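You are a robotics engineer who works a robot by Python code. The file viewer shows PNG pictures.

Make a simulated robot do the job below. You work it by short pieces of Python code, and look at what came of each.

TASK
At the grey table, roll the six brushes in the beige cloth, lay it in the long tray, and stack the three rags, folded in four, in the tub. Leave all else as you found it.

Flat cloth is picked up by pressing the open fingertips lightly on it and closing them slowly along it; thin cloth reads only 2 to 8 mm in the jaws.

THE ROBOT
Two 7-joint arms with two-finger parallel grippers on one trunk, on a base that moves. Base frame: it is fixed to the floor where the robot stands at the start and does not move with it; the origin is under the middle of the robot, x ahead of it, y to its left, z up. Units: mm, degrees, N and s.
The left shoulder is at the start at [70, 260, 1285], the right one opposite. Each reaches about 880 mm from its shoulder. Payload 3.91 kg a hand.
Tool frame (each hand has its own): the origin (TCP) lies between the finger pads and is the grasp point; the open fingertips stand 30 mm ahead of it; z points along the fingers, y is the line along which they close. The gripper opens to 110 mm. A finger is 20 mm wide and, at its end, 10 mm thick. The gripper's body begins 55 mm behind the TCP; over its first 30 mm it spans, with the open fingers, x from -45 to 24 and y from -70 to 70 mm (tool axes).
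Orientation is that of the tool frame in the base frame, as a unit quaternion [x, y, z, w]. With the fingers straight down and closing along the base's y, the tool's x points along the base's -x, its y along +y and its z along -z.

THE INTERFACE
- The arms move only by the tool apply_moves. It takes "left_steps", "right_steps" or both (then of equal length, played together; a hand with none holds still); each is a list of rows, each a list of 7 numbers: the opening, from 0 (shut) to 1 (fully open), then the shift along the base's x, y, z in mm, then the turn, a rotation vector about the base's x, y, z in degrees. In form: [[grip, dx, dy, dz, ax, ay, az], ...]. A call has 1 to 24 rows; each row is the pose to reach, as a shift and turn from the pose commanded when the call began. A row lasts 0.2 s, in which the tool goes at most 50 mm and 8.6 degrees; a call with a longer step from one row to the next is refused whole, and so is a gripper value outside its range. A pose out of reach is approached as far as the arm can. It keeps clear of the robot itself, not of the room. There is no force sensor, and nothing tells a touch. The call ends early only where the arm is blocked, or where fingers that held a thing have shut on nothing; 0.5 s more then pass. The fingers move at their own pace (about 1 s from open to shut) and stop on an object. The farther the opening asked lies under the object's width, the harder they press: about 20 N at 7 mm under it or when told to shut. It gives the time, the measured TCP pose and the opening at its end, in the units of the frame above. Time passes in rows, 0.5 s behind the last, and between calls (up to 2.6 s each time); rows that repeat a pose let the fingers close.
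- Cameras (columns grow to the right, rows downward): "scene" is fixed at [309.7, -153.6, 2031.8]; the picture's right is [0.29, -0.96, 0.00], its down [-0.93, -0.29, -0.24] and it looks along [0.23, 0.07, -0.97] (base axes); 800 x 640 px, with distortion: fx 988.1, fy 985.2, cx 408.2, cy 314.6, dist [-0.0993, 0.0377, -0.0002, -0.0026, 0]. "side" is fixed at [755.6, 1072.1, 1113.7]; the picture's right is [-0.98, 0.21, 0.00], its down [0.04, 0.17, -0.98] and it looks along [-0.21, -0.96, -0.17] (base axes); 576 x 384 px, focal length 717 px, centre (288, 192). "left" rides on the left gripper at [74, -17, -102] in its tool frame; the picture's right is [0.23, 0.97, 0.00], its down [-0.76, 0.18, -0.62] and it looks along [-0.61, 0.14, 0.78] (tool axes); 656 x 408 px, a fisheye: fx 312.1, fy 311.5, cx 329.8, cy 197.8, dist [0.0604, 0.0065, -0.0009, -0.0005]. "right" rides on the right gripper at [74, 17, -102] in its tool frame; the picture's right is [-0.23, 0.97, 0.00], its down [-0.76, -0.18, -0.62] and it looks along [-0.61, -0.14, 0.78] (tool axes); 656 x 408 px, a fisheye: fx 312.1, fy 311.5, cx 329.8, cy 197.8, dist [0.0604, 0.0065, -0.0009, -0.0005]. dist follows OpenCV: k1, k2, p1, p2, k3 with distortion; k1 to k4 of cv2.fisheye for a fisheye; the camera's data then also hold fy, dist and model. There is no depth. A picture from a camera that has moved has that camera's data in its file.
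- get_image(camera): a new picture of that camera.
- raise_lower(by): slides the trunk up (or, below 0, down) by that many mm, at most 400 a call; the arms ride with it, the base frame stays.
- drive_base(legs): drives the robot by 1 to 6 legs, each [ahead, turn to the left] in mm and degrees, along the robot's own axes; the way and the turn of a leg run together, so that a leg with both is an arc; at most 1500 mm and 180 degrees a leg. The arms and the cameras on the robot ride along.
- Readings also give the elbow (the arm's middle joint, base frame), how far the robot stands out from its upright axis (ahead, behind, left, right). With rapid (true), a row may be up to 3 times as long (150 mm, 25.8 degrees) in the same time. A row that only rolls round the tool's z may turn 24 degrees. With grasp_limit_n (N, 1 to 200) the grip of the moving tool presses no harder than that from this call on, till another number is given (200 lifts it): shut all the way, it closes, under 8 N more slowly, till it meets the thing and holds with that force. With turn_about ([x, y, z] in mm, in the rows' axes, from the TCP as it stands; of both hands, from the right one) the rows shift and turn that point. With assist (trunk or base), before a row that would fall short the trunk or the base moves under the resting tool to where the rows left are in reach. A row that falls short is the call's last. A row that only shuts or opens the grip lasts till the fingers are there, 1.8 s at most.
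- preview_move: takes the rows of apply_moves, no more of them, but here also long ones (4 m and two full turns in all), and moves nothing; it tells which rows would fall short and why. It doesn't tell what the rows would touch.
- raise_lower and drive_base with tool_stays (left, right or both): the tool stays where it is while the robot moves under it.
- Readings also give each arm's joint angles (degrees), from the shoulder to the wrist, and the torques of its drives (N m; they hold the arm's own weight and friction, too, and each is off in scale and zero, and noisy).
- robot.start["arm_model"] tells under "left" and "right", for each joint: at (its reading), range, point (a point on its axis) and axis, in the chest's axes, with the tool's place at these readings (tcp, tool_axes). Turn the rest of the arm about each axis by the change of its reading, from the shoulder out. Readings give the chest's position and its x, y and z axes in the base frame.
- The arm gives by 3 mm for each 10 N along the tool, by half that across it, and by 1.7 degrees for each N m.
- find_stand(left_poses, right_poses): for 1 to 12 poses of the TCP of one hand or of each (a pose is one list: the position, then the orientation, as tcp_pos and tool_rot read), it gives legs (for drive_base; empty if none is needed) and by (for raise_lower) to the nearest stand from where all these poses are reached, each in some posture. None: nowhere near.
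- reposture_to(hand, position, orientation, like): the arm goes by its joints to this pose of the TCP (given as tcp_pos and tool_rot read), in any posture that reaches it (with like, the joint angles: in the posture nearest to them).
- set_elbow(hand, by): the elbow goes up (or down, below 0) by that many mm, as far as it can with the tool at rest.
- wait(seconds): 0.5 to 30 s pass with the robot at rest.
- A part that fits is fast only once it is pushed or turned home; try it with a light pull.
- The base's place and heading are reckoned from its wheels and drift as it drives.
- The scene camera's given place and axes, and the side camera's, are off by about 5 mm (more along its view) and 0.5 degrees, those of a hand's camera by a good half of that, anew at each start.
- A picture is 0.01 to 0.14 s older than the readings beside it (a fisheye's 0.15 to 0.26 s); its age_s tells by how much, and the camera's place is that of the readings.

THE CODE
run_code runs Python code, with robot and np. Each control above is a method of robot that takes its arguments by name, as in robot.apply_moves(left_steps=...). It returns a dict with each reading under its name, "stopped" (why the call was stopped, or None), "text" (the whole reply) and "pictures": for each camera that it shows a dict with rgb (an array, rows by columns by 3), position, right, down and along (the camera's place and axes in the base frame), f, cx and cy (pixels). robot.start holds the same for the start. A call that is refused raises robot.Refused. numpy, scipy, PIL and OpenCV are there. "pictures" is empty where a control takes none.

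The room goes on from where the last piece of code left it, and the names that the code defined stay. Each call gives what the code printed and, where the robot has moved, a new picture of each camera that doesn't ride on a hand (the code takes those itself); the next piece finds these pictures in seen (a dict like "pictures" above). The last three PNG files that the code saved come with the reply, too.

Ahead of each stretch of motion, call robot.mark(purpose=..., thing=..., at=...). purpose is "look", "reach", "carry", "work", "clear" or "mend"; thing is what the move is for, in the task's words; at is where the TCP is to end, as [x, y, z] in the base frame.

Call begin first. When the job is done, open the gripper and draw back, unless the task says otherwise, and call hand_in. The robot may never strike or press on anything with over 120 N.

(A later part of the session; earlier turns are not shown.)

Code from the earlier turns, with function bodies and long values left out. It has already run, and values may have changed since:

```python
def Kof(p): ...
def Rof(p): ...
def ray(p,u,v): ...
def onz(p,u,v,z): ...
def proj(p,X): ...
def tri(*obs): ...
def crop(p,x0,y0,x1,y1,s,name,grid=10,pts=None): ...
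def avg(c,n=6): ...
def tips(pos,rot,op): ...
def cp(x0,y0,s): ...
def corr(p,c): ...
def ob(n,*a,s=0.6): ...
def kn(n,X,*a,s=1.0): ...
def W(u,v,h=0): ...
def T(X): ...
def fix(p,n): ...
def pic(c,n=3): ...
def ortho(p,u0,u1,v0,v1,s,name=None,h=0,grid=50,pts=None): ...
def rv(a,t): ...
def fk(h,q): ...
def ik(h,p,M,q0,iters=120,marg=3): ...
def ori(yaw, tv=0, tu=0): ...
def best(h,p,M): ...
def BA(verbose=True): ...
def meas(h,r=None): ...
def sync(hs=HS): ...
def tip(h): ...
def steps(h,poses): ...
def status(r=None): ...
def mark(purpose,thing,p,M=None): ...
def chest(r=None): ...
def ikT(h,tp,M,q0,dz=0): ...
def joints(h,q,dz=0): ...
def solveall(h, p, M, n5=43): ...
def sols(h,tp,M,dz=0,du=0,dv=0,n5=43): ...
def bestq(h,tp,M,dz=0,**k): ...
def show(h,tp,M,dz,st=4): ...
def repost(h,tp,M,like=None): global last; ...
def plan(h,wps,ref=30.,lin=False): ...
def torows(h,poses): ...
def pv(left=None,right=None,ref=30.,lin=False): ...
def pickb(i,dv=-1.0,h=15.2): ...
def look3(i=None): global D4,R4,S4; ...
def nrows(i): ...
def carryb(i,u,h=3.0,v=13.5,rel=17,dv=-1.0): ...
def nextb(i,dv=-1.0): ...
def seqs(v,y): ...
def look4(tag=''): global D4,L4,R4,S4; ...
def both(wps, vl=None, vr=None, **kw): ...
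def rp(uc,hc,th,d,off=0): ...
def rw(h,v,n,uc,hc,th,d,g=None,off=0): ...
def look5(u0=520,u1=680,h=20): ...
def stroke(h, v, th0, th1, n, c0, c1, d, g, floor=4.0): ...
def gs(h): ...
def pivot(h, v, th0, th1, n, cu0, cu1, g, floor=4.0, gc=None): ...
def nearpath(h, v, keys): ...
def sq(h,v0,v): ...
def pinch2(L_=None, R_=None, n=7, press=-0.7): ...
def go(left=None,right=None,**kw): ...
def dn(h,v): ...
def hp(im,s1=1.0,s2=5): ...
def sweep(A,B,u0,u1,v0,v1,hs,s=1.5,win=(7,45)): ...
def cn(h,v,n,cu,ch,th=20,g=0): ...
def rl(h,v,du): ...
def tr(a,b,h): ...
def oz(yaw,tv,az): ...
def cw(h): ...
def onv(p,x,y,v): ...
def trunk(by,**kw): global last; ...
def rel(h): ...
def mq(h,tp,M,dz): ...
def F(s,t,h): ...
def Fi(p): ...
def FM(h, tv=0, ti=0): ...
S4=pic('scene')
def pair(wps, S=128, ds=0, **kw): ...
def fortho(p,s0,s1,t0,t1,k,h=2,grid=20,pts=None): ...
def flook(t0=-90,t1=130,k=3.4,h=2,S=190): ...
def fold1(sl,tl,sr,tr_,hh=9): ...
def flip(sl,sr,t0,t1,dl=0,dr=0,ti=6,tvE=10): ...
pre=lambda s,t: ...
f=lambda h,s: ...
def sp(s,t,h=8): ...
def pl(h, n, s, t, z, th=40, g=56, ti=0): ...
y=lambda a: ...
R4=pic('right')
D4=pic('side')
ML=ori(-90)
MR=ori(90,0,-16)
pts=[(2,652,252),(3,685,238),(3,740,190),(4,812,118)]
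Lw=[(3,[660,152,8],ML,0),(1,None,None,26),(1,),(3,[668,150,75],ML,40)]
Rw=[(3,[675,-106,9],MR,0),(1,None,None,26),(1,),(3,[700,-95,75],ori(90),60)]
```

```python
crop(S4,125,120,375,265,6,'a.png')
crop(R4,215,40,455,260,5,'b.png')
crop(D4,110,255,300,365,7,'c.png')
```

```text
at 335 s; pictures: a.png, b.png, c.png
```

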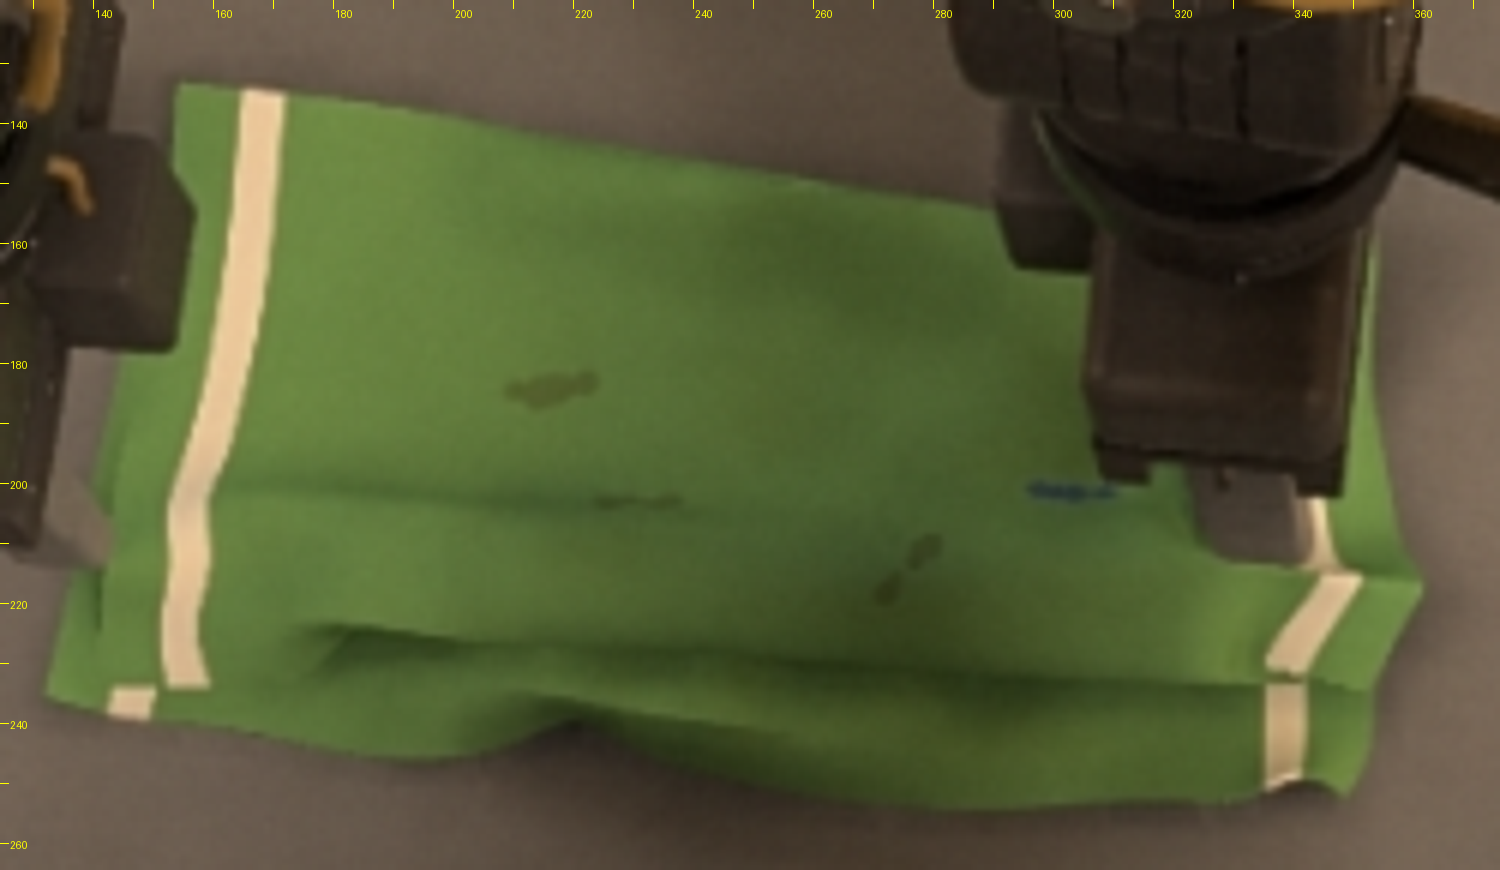

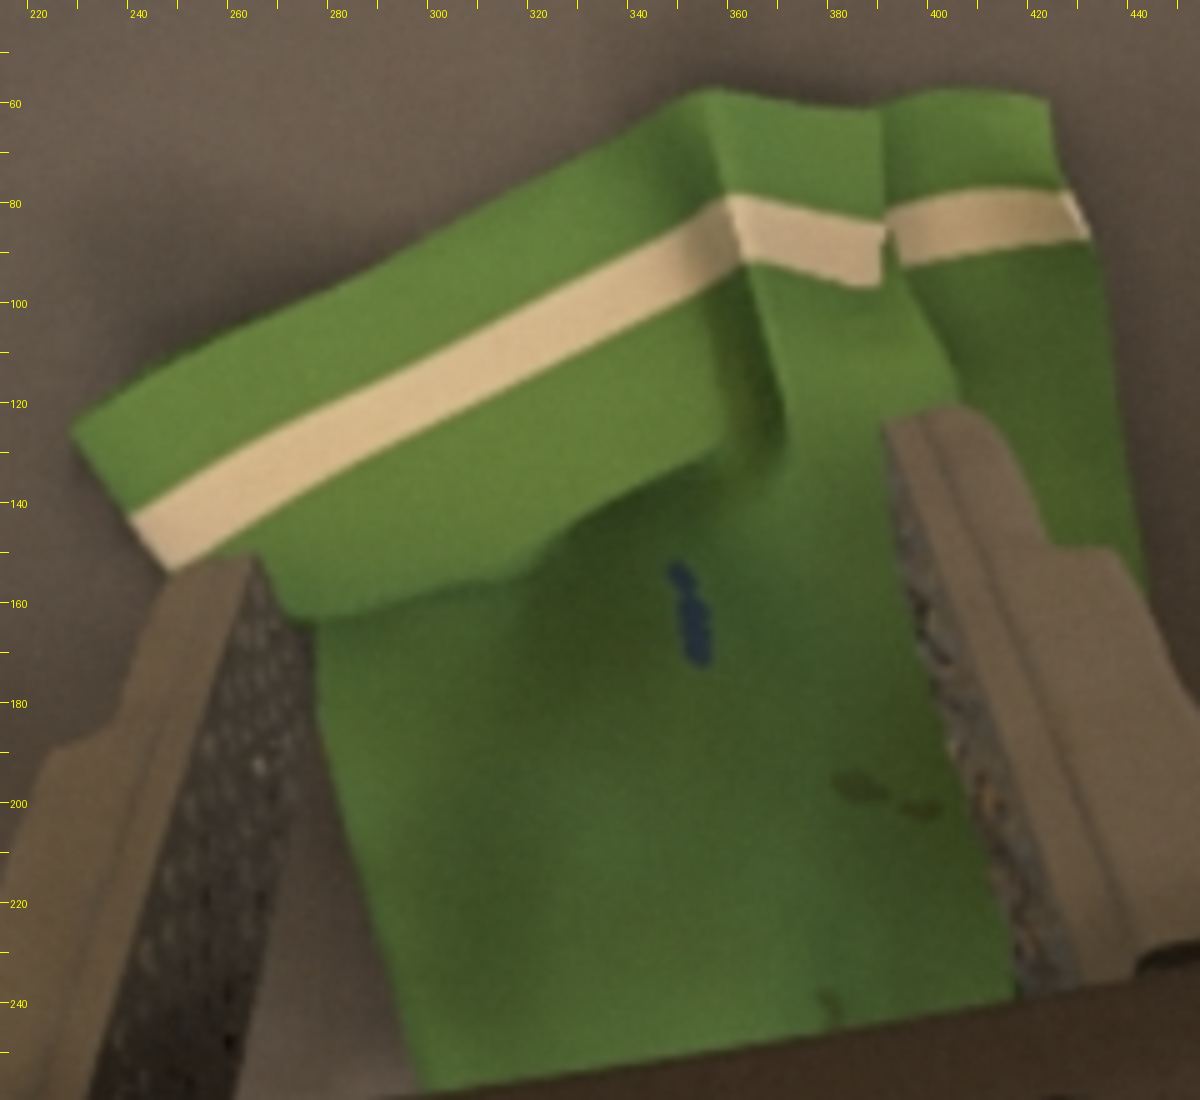

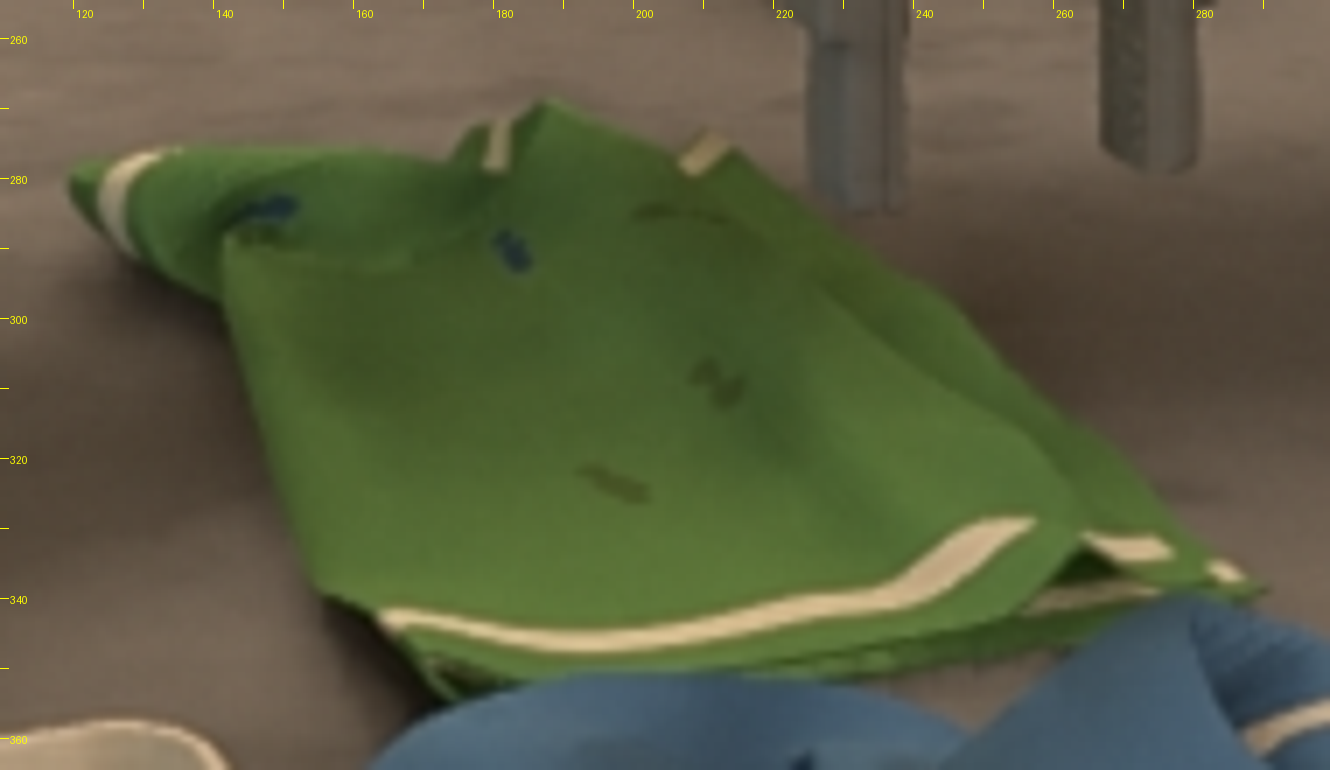

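```python
Lw=[(2,F(-125,20,30),ML,52),(2,F(-125,23,8),ML,54),(2,F(-125,23,0.8),ML,54),(4,)]
Rw=[(2,F(112,17,36),ori(98),58),(2,F(112,18.5,9),ori(100),58),(2,F(112,18.5,0.9),ori(100),58),(4,F(130,17,0.9),ori(86.5),58)]
if pv(Lw,Rw):
    mark('work','green rag',Rw[-1][1],Rw[-1][2])
    go(Lw,Rw)
    look4(); flook(-110,130,3.0)
```

```text
left 10 rows; max step 43.5 mm 0.0 deg
right 10 rows; max step 24.0 mm 4.0 deg
every row is in reach
left tip [724.3 144.    2.8] err [ 1.3 -1.   2. ] rot err 0.3 open 52.3 q [  84.   14. -122.   83.  -56.   -2.   71.] elbow [641. 319. 426.]
right tip [ 717.1 -111.     2.6] err [ 0.1 -1.   1.7] rot err 0.2 open 56.9 q [  84.    8. -123.   82.  -56.   -2.   79.] elbow [ 645. -292.  425.]
t 337.5 chest z 1290.0 stopped None
at 338 s; pictures: scene, side, c.png, b.png, a.png
```

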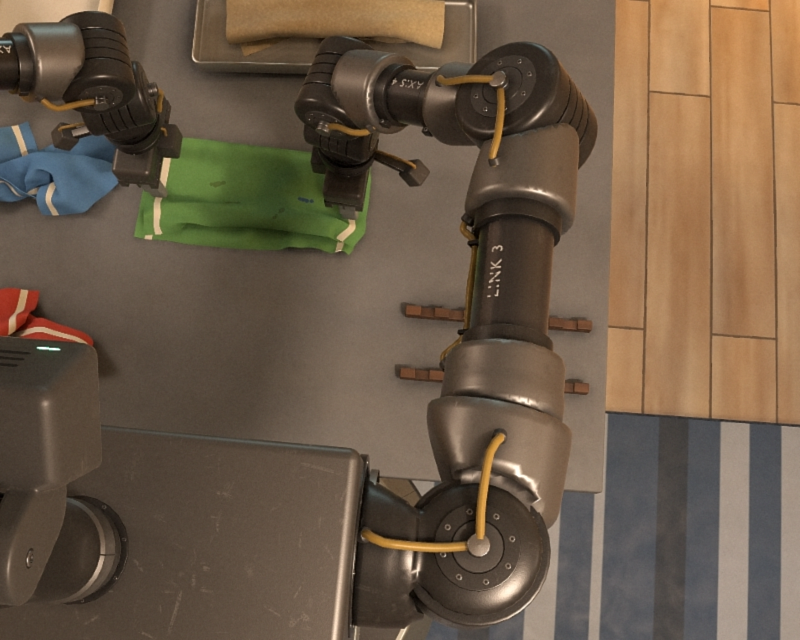

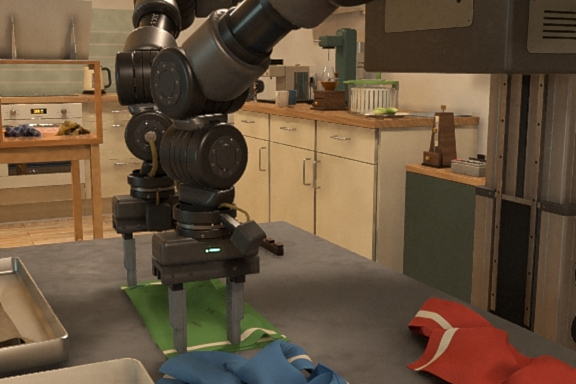

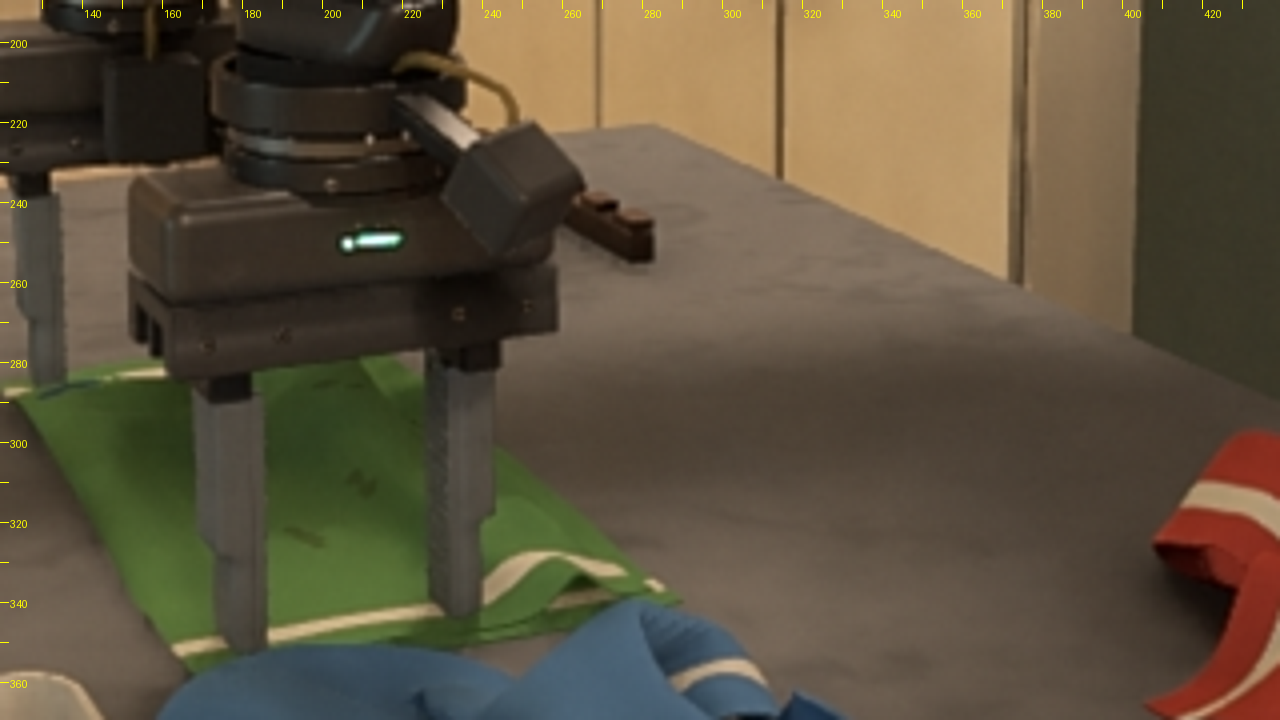

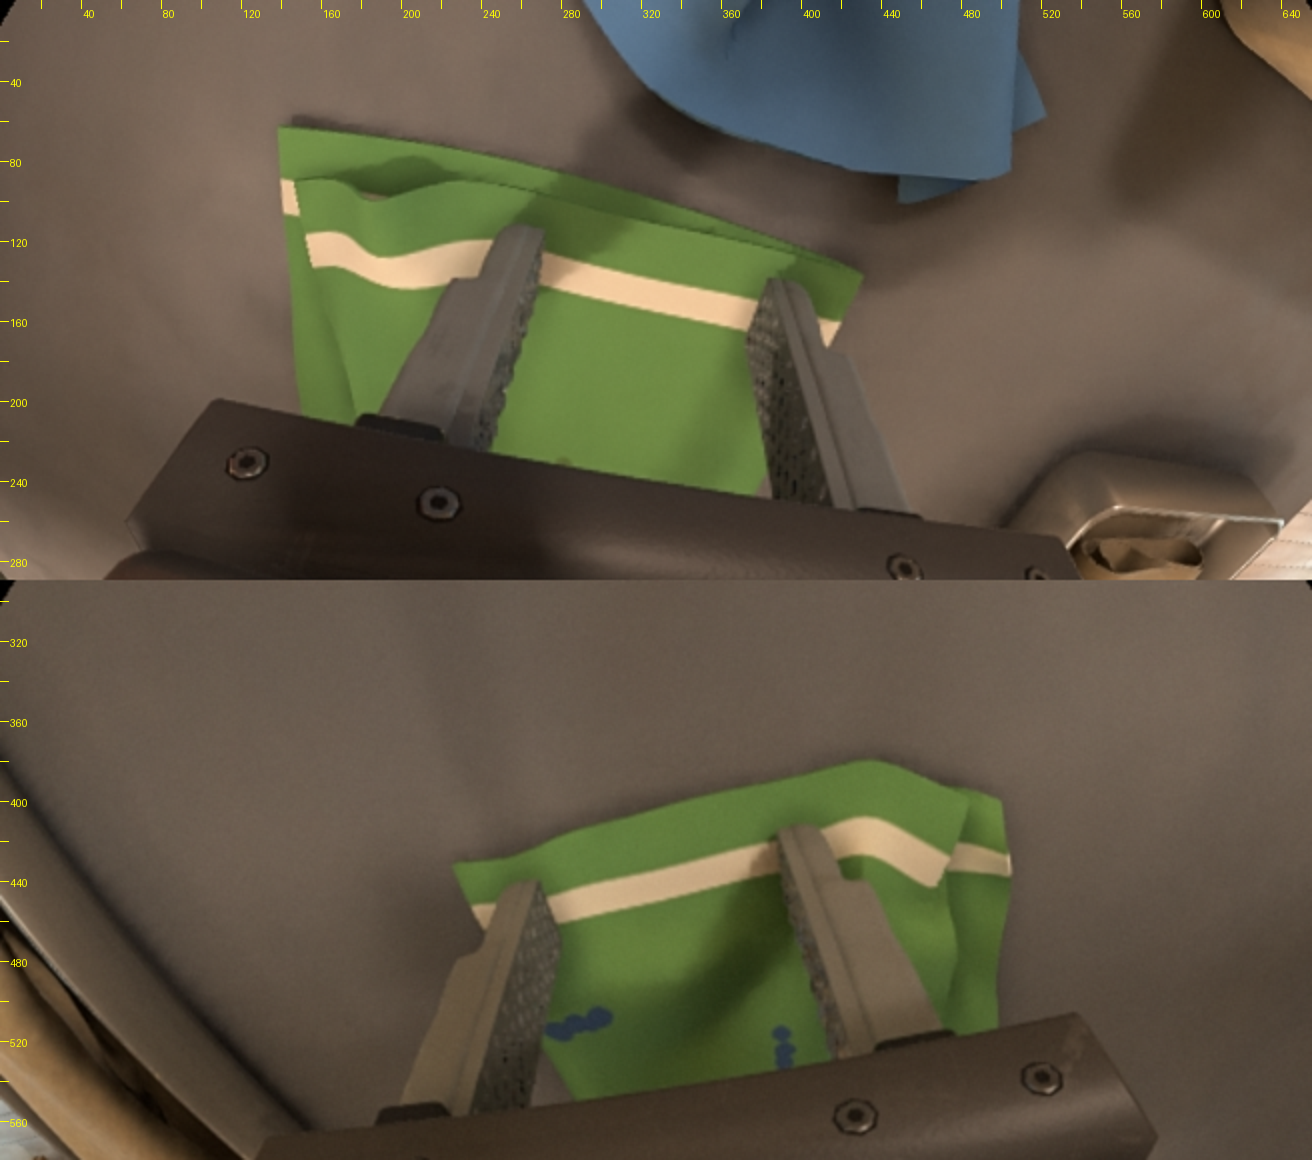

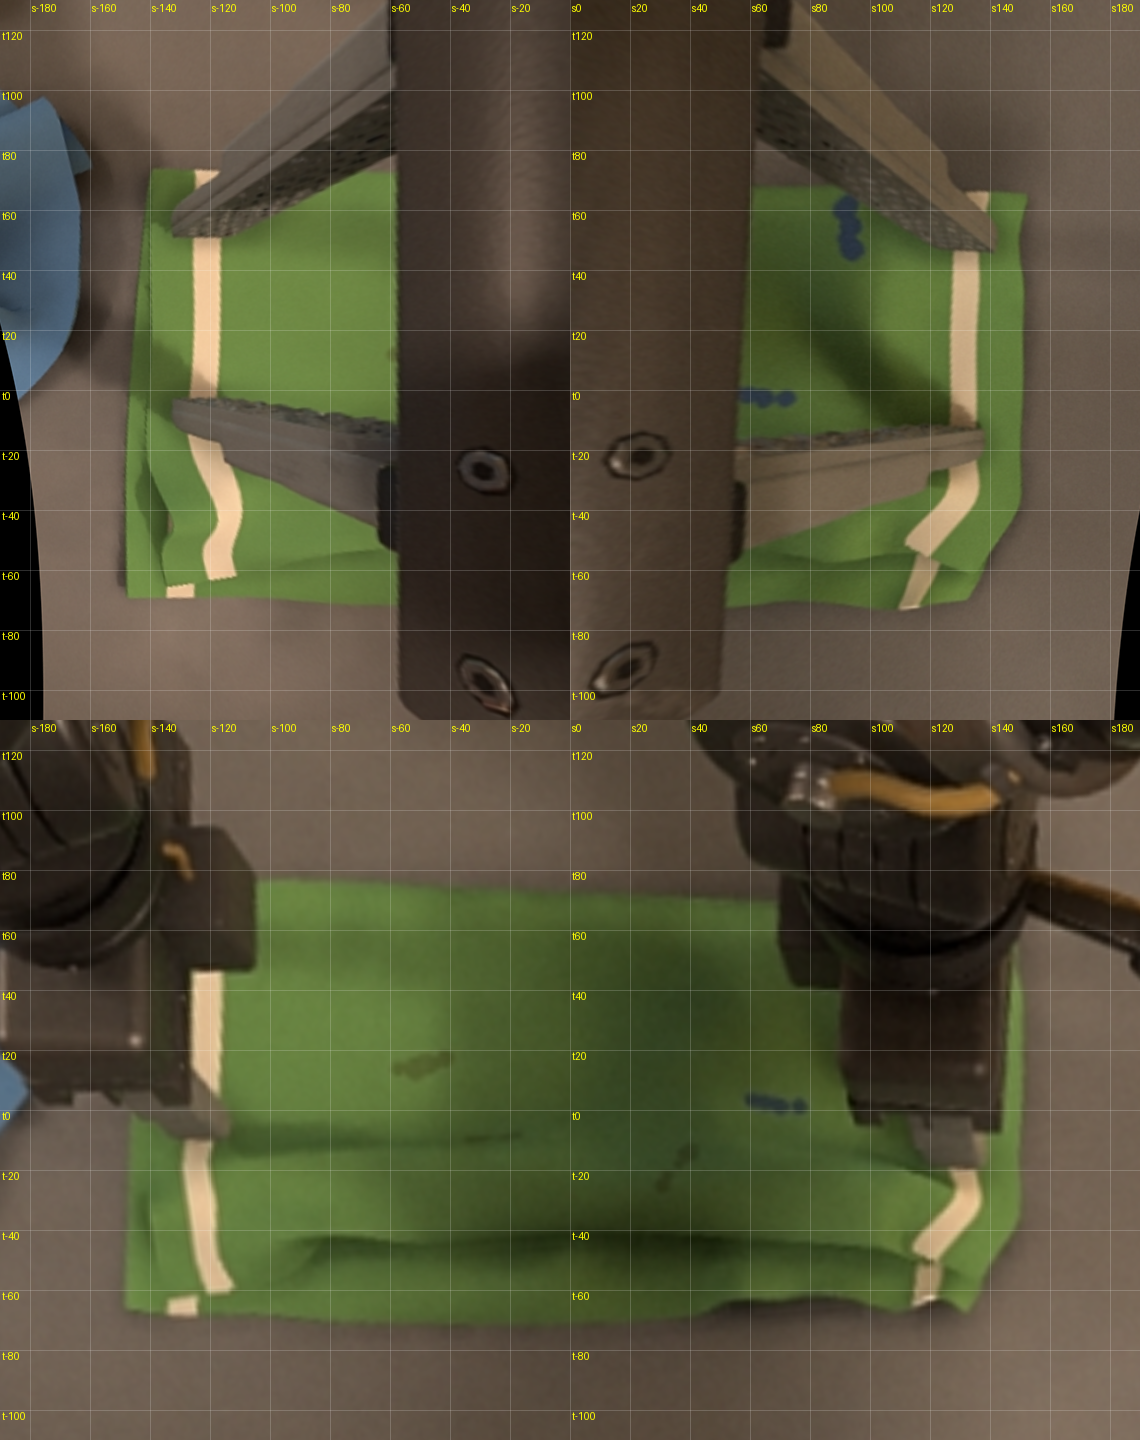

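```python
M180=ori(-180)
Lw=[(2,F(-120,23,32),ori(-100),60),(5,F(-50,12,60),ori(-142),84),(5,F(2,4,22),M180,90),(2,F(2,4,7),M180,90),(2,F(2,4,0.4),M180,90)]
Rw=[(2,F(134,17,35),ori(88),58),(6,[690,-215,120],ori(90),50)]
if pv(Lw,Rw):
    mark('reach','green rag',Lw[-1][1],M180)
    go(Lw,Rw)
    mark('work','green rag',Lw[-1][1],M180)
    go([(5,None,None,40)])
    look4()
    crop(S4,110,100,410,300,4,'a.png')
```

```text
left 16 rows; max step 18.2 mm 8.4 deg
right 16 rows; max step 30.2 mm 0.8 deg
every row is in reach
left tip [705.4  17.4   2.2] err [ 1.4 -0.6  1.8] rot err 0.3 open 90.9 q [  85.   -5. -128.   76.  -52.    4.   -5.] elbow [643. 194. 434.]
right tip [ 690.5 -215.8  119.4] err [ 0.5 -0.8 -0.6] rot err 0.3 open 51.1 q [  98.   27. -120.  107.  -62.   -0.   78.] elbow [ 619. -412.  518.]
t 342.4 chest z 1289.3 stopped None
left tip [705.7  16.7   2.2] err [ 1.7 -1.3  1.8] rot err 0.4 open 39.0 q [  85.   -6. -128.   76.  -52.    4.   -6.] elbow [643. 193. 433.]
right tip [ 690.5 -216.   119.4] err [ 0.5 -1.  -0.6] rot err 0.3 open 51.1 q [  98.   27. -120.  107.  -62.   -0.   78.] elbow [ 619. -412.  518.]
t 344.9 chest z 1289.3 stopped None
at 345 s; pictures: scene, side, c.png, b.png, a.png
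```

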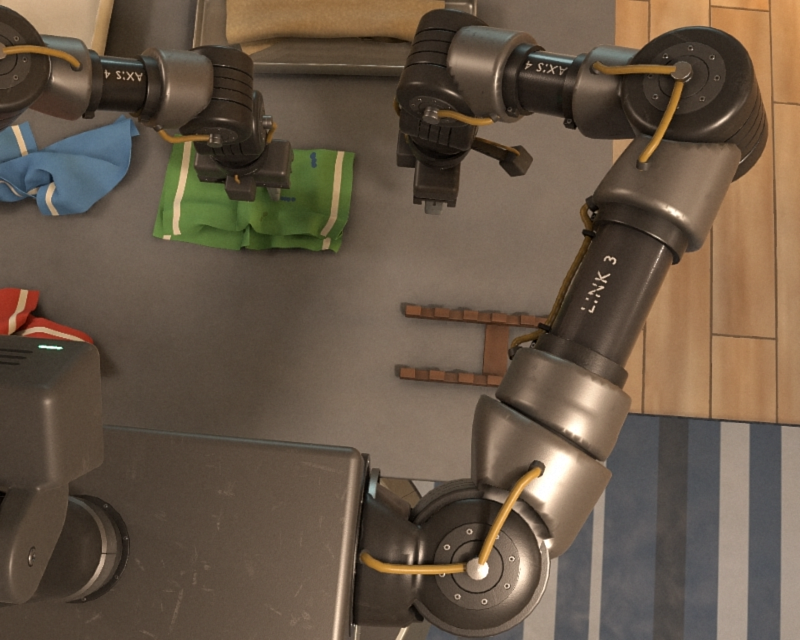

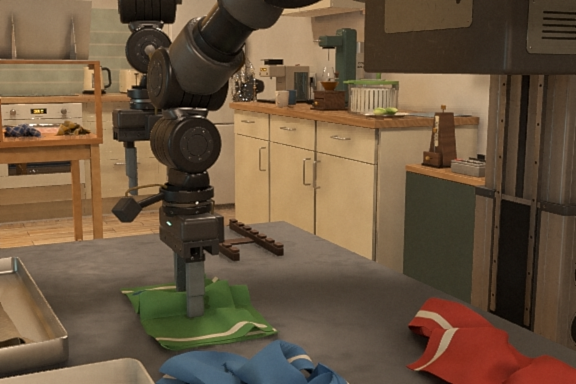

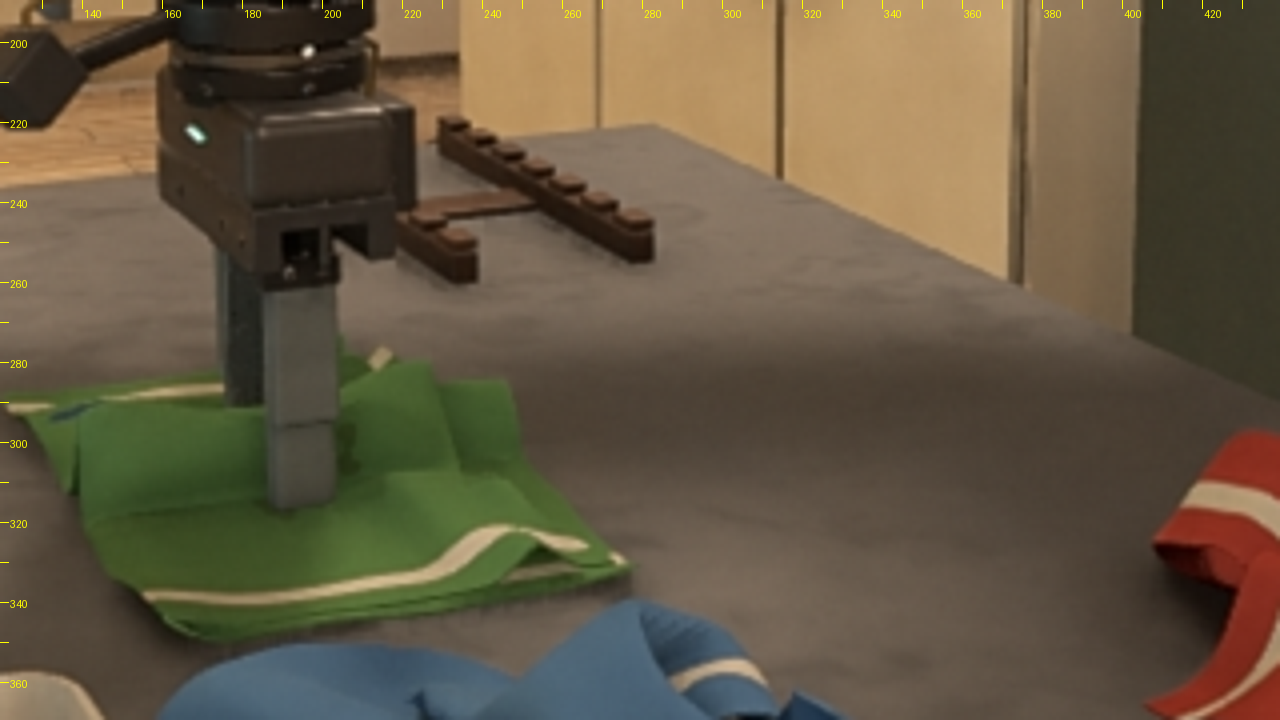

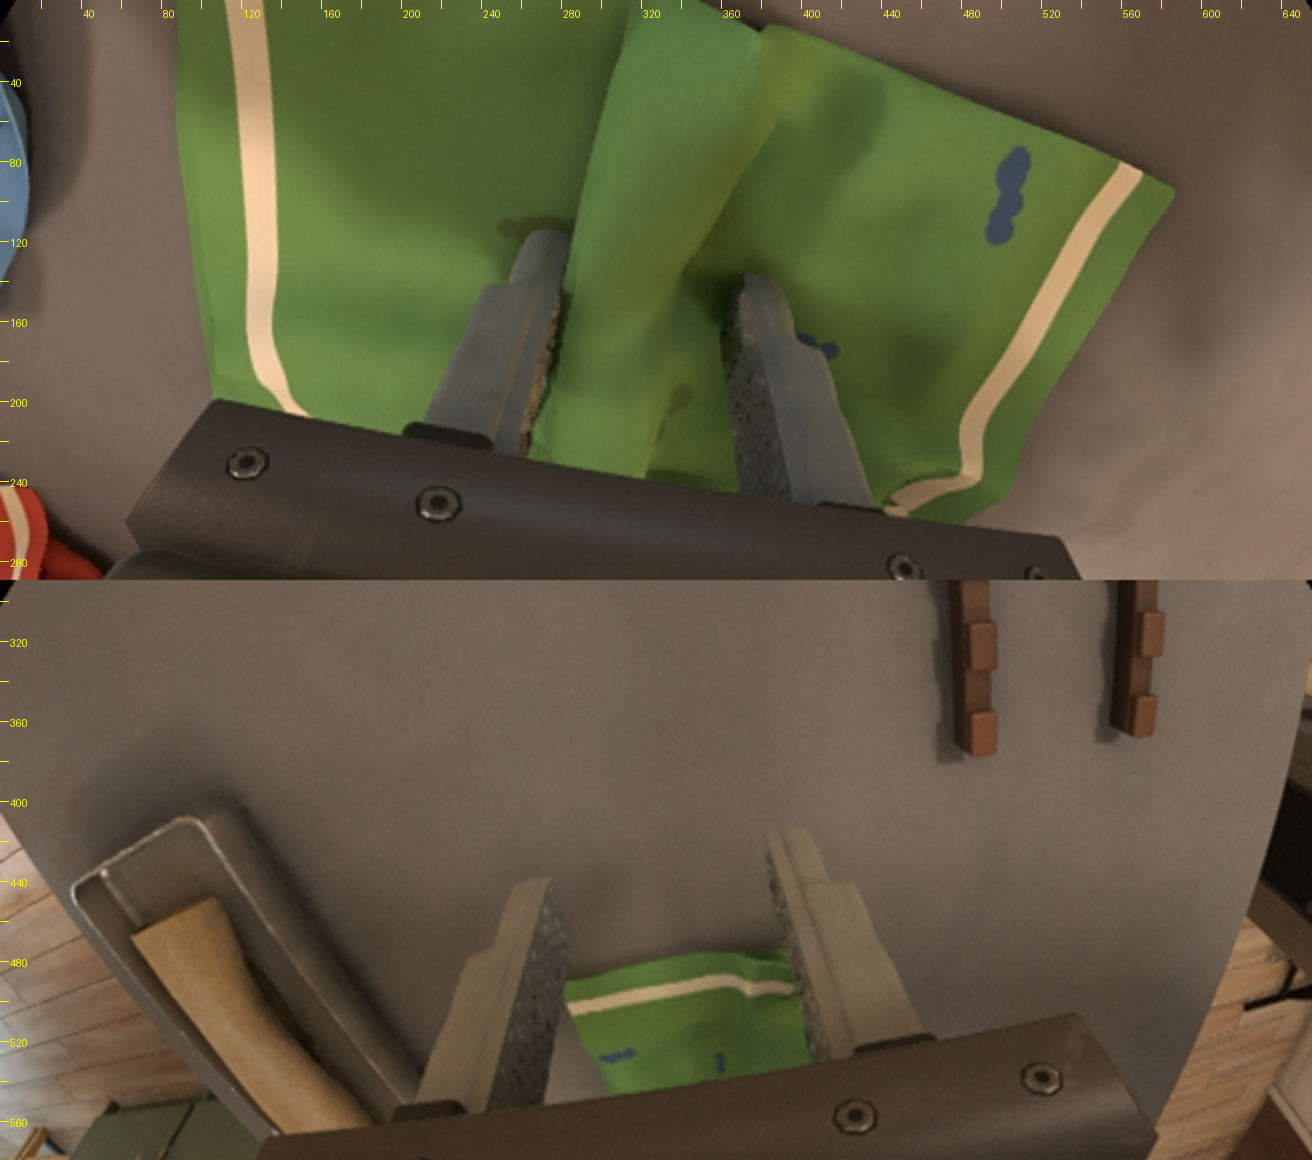

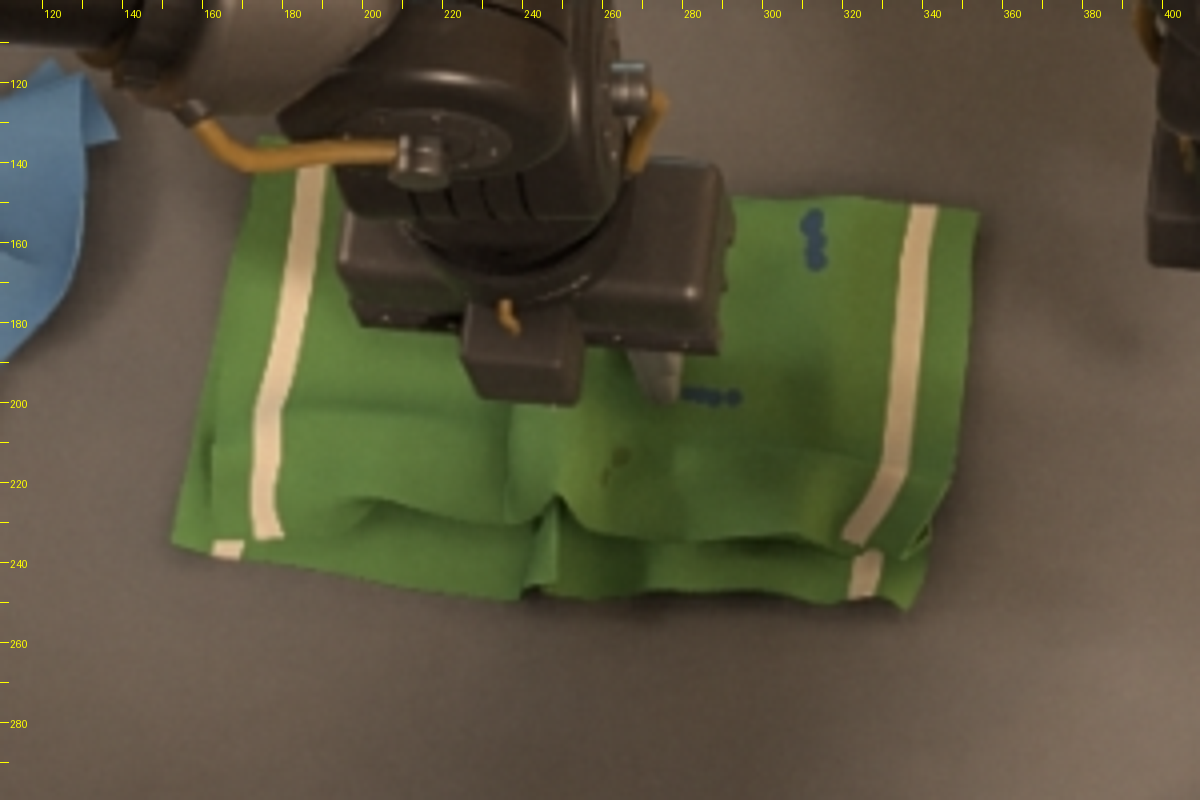

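```python
go([(4,None,None,0),(2,)])
look4()
crop(S4,110,100,410,300,4,'a.png')
```

```text
left tip [705.5  16.7   2.2] err [ 1.5 -1.3  1.8] rot err 0.3 open 11.7 q [  85.   -5. -128.   76.  -52.    4.   -6.] elbow [643. 194. 433.]
right tip [ 690.5 -216.1  119.4] err [ 0.5 -1.1 -0.6] rot err 0.3 open 51.1 q [  98.   27. -120.  107.  -62.   -0.   78.] elbow [ 619. -412.  518.]
t 347.5 chest z 1289.3 stopped None
at 348 s; pictures: scene, side, c.png, b.png, a.png
```

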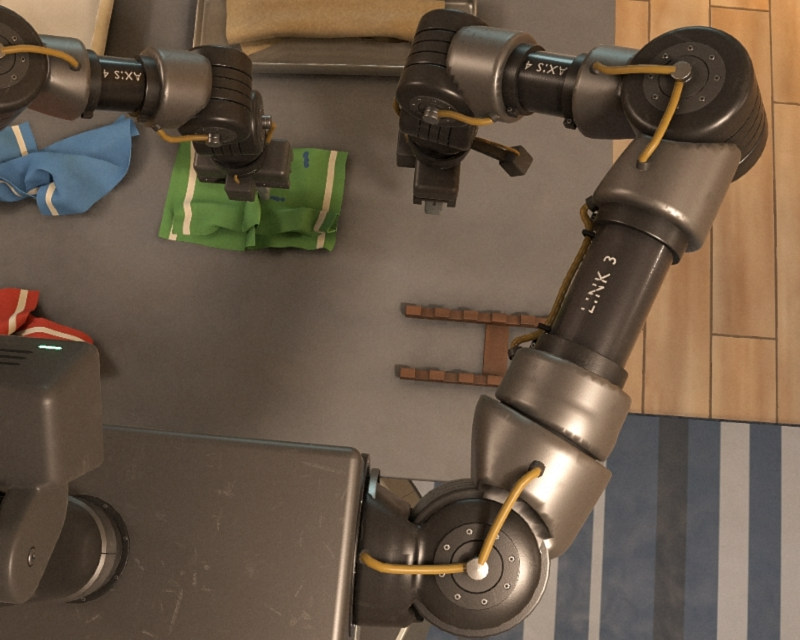

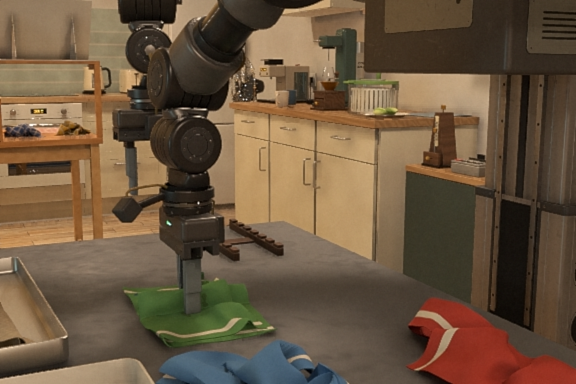

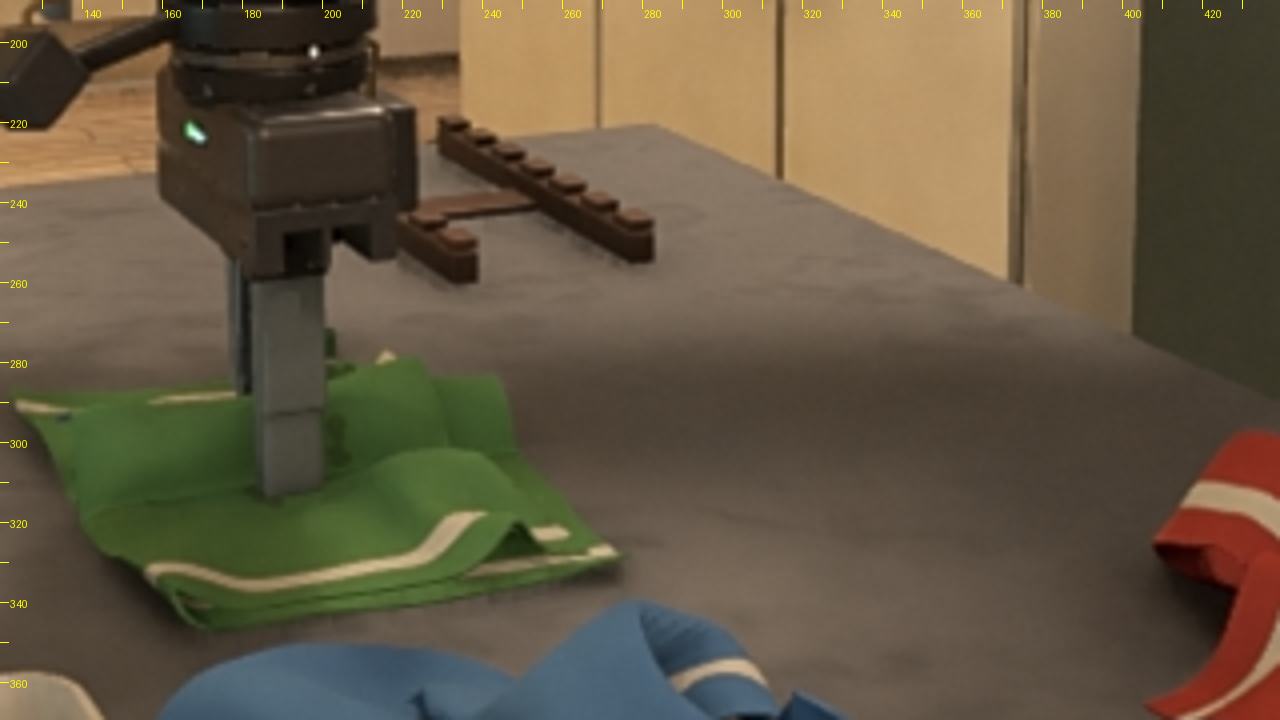

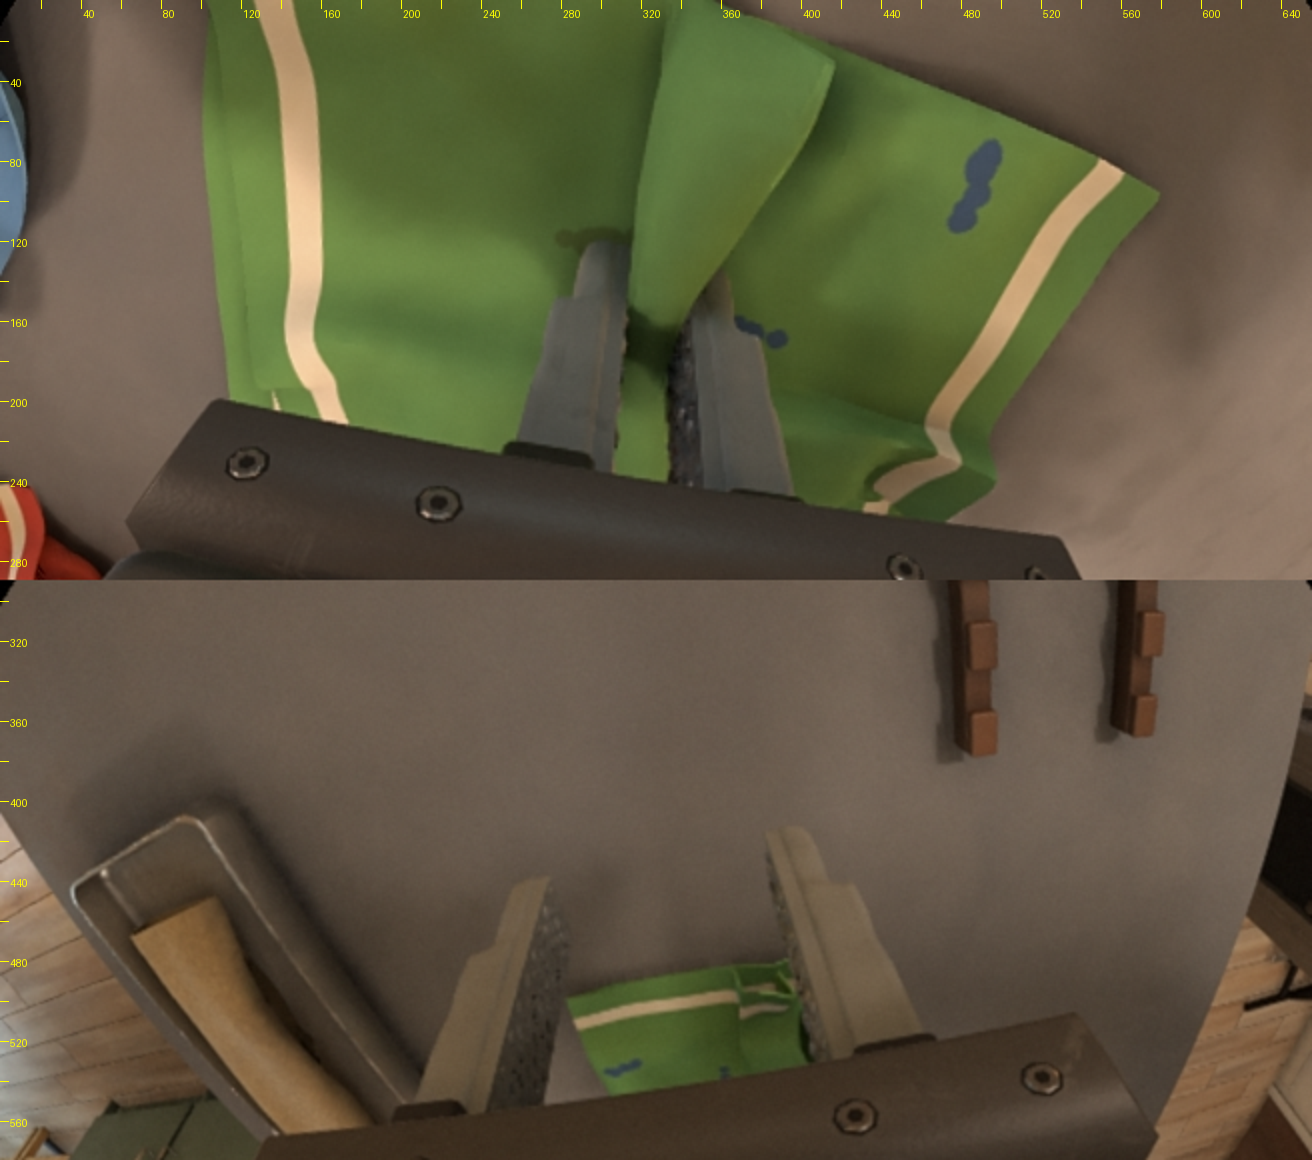

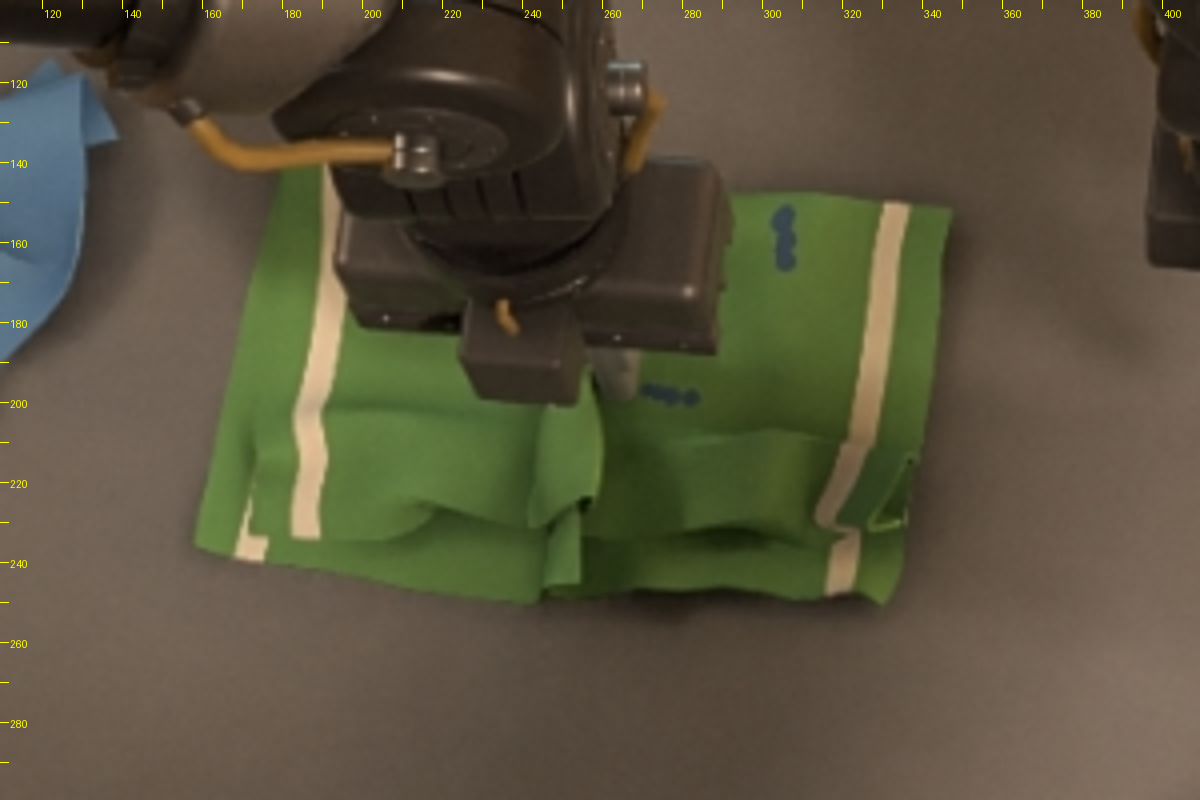

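```python
Lw=[(2,F(2,4,5),M180,0),(6,F(2,4,135),M180,0)]
mark('work','green rag',Lw[-1][1],M180)
go(Lw)
look4()
crop(S4,110,60,410,300,4,'a.png')
crop(D4,90,150,330,370,5,'c.png')
```

```text
left tip [704.8  17.7 135.3] err [ 0.8 -0.3  0.3] rot err 0.4 open 11.3 q [ 100.   -1. -120.   90.  -60.   10.    2.] elbow [646. 218. 536.]
right tip [ 691.1 -215.9  119.2] err [ 1.1 -0.9 -0.8] rot err 0.4 open 51.1 q [  98.   27. -120.  107.  -62.   -0.   78.] elbow [ 620. -412.  519.]
t 349.7 chest z 1290.5 stopped None
at 350 s; pictures: scene, side, b.png, a.png, c.png
```

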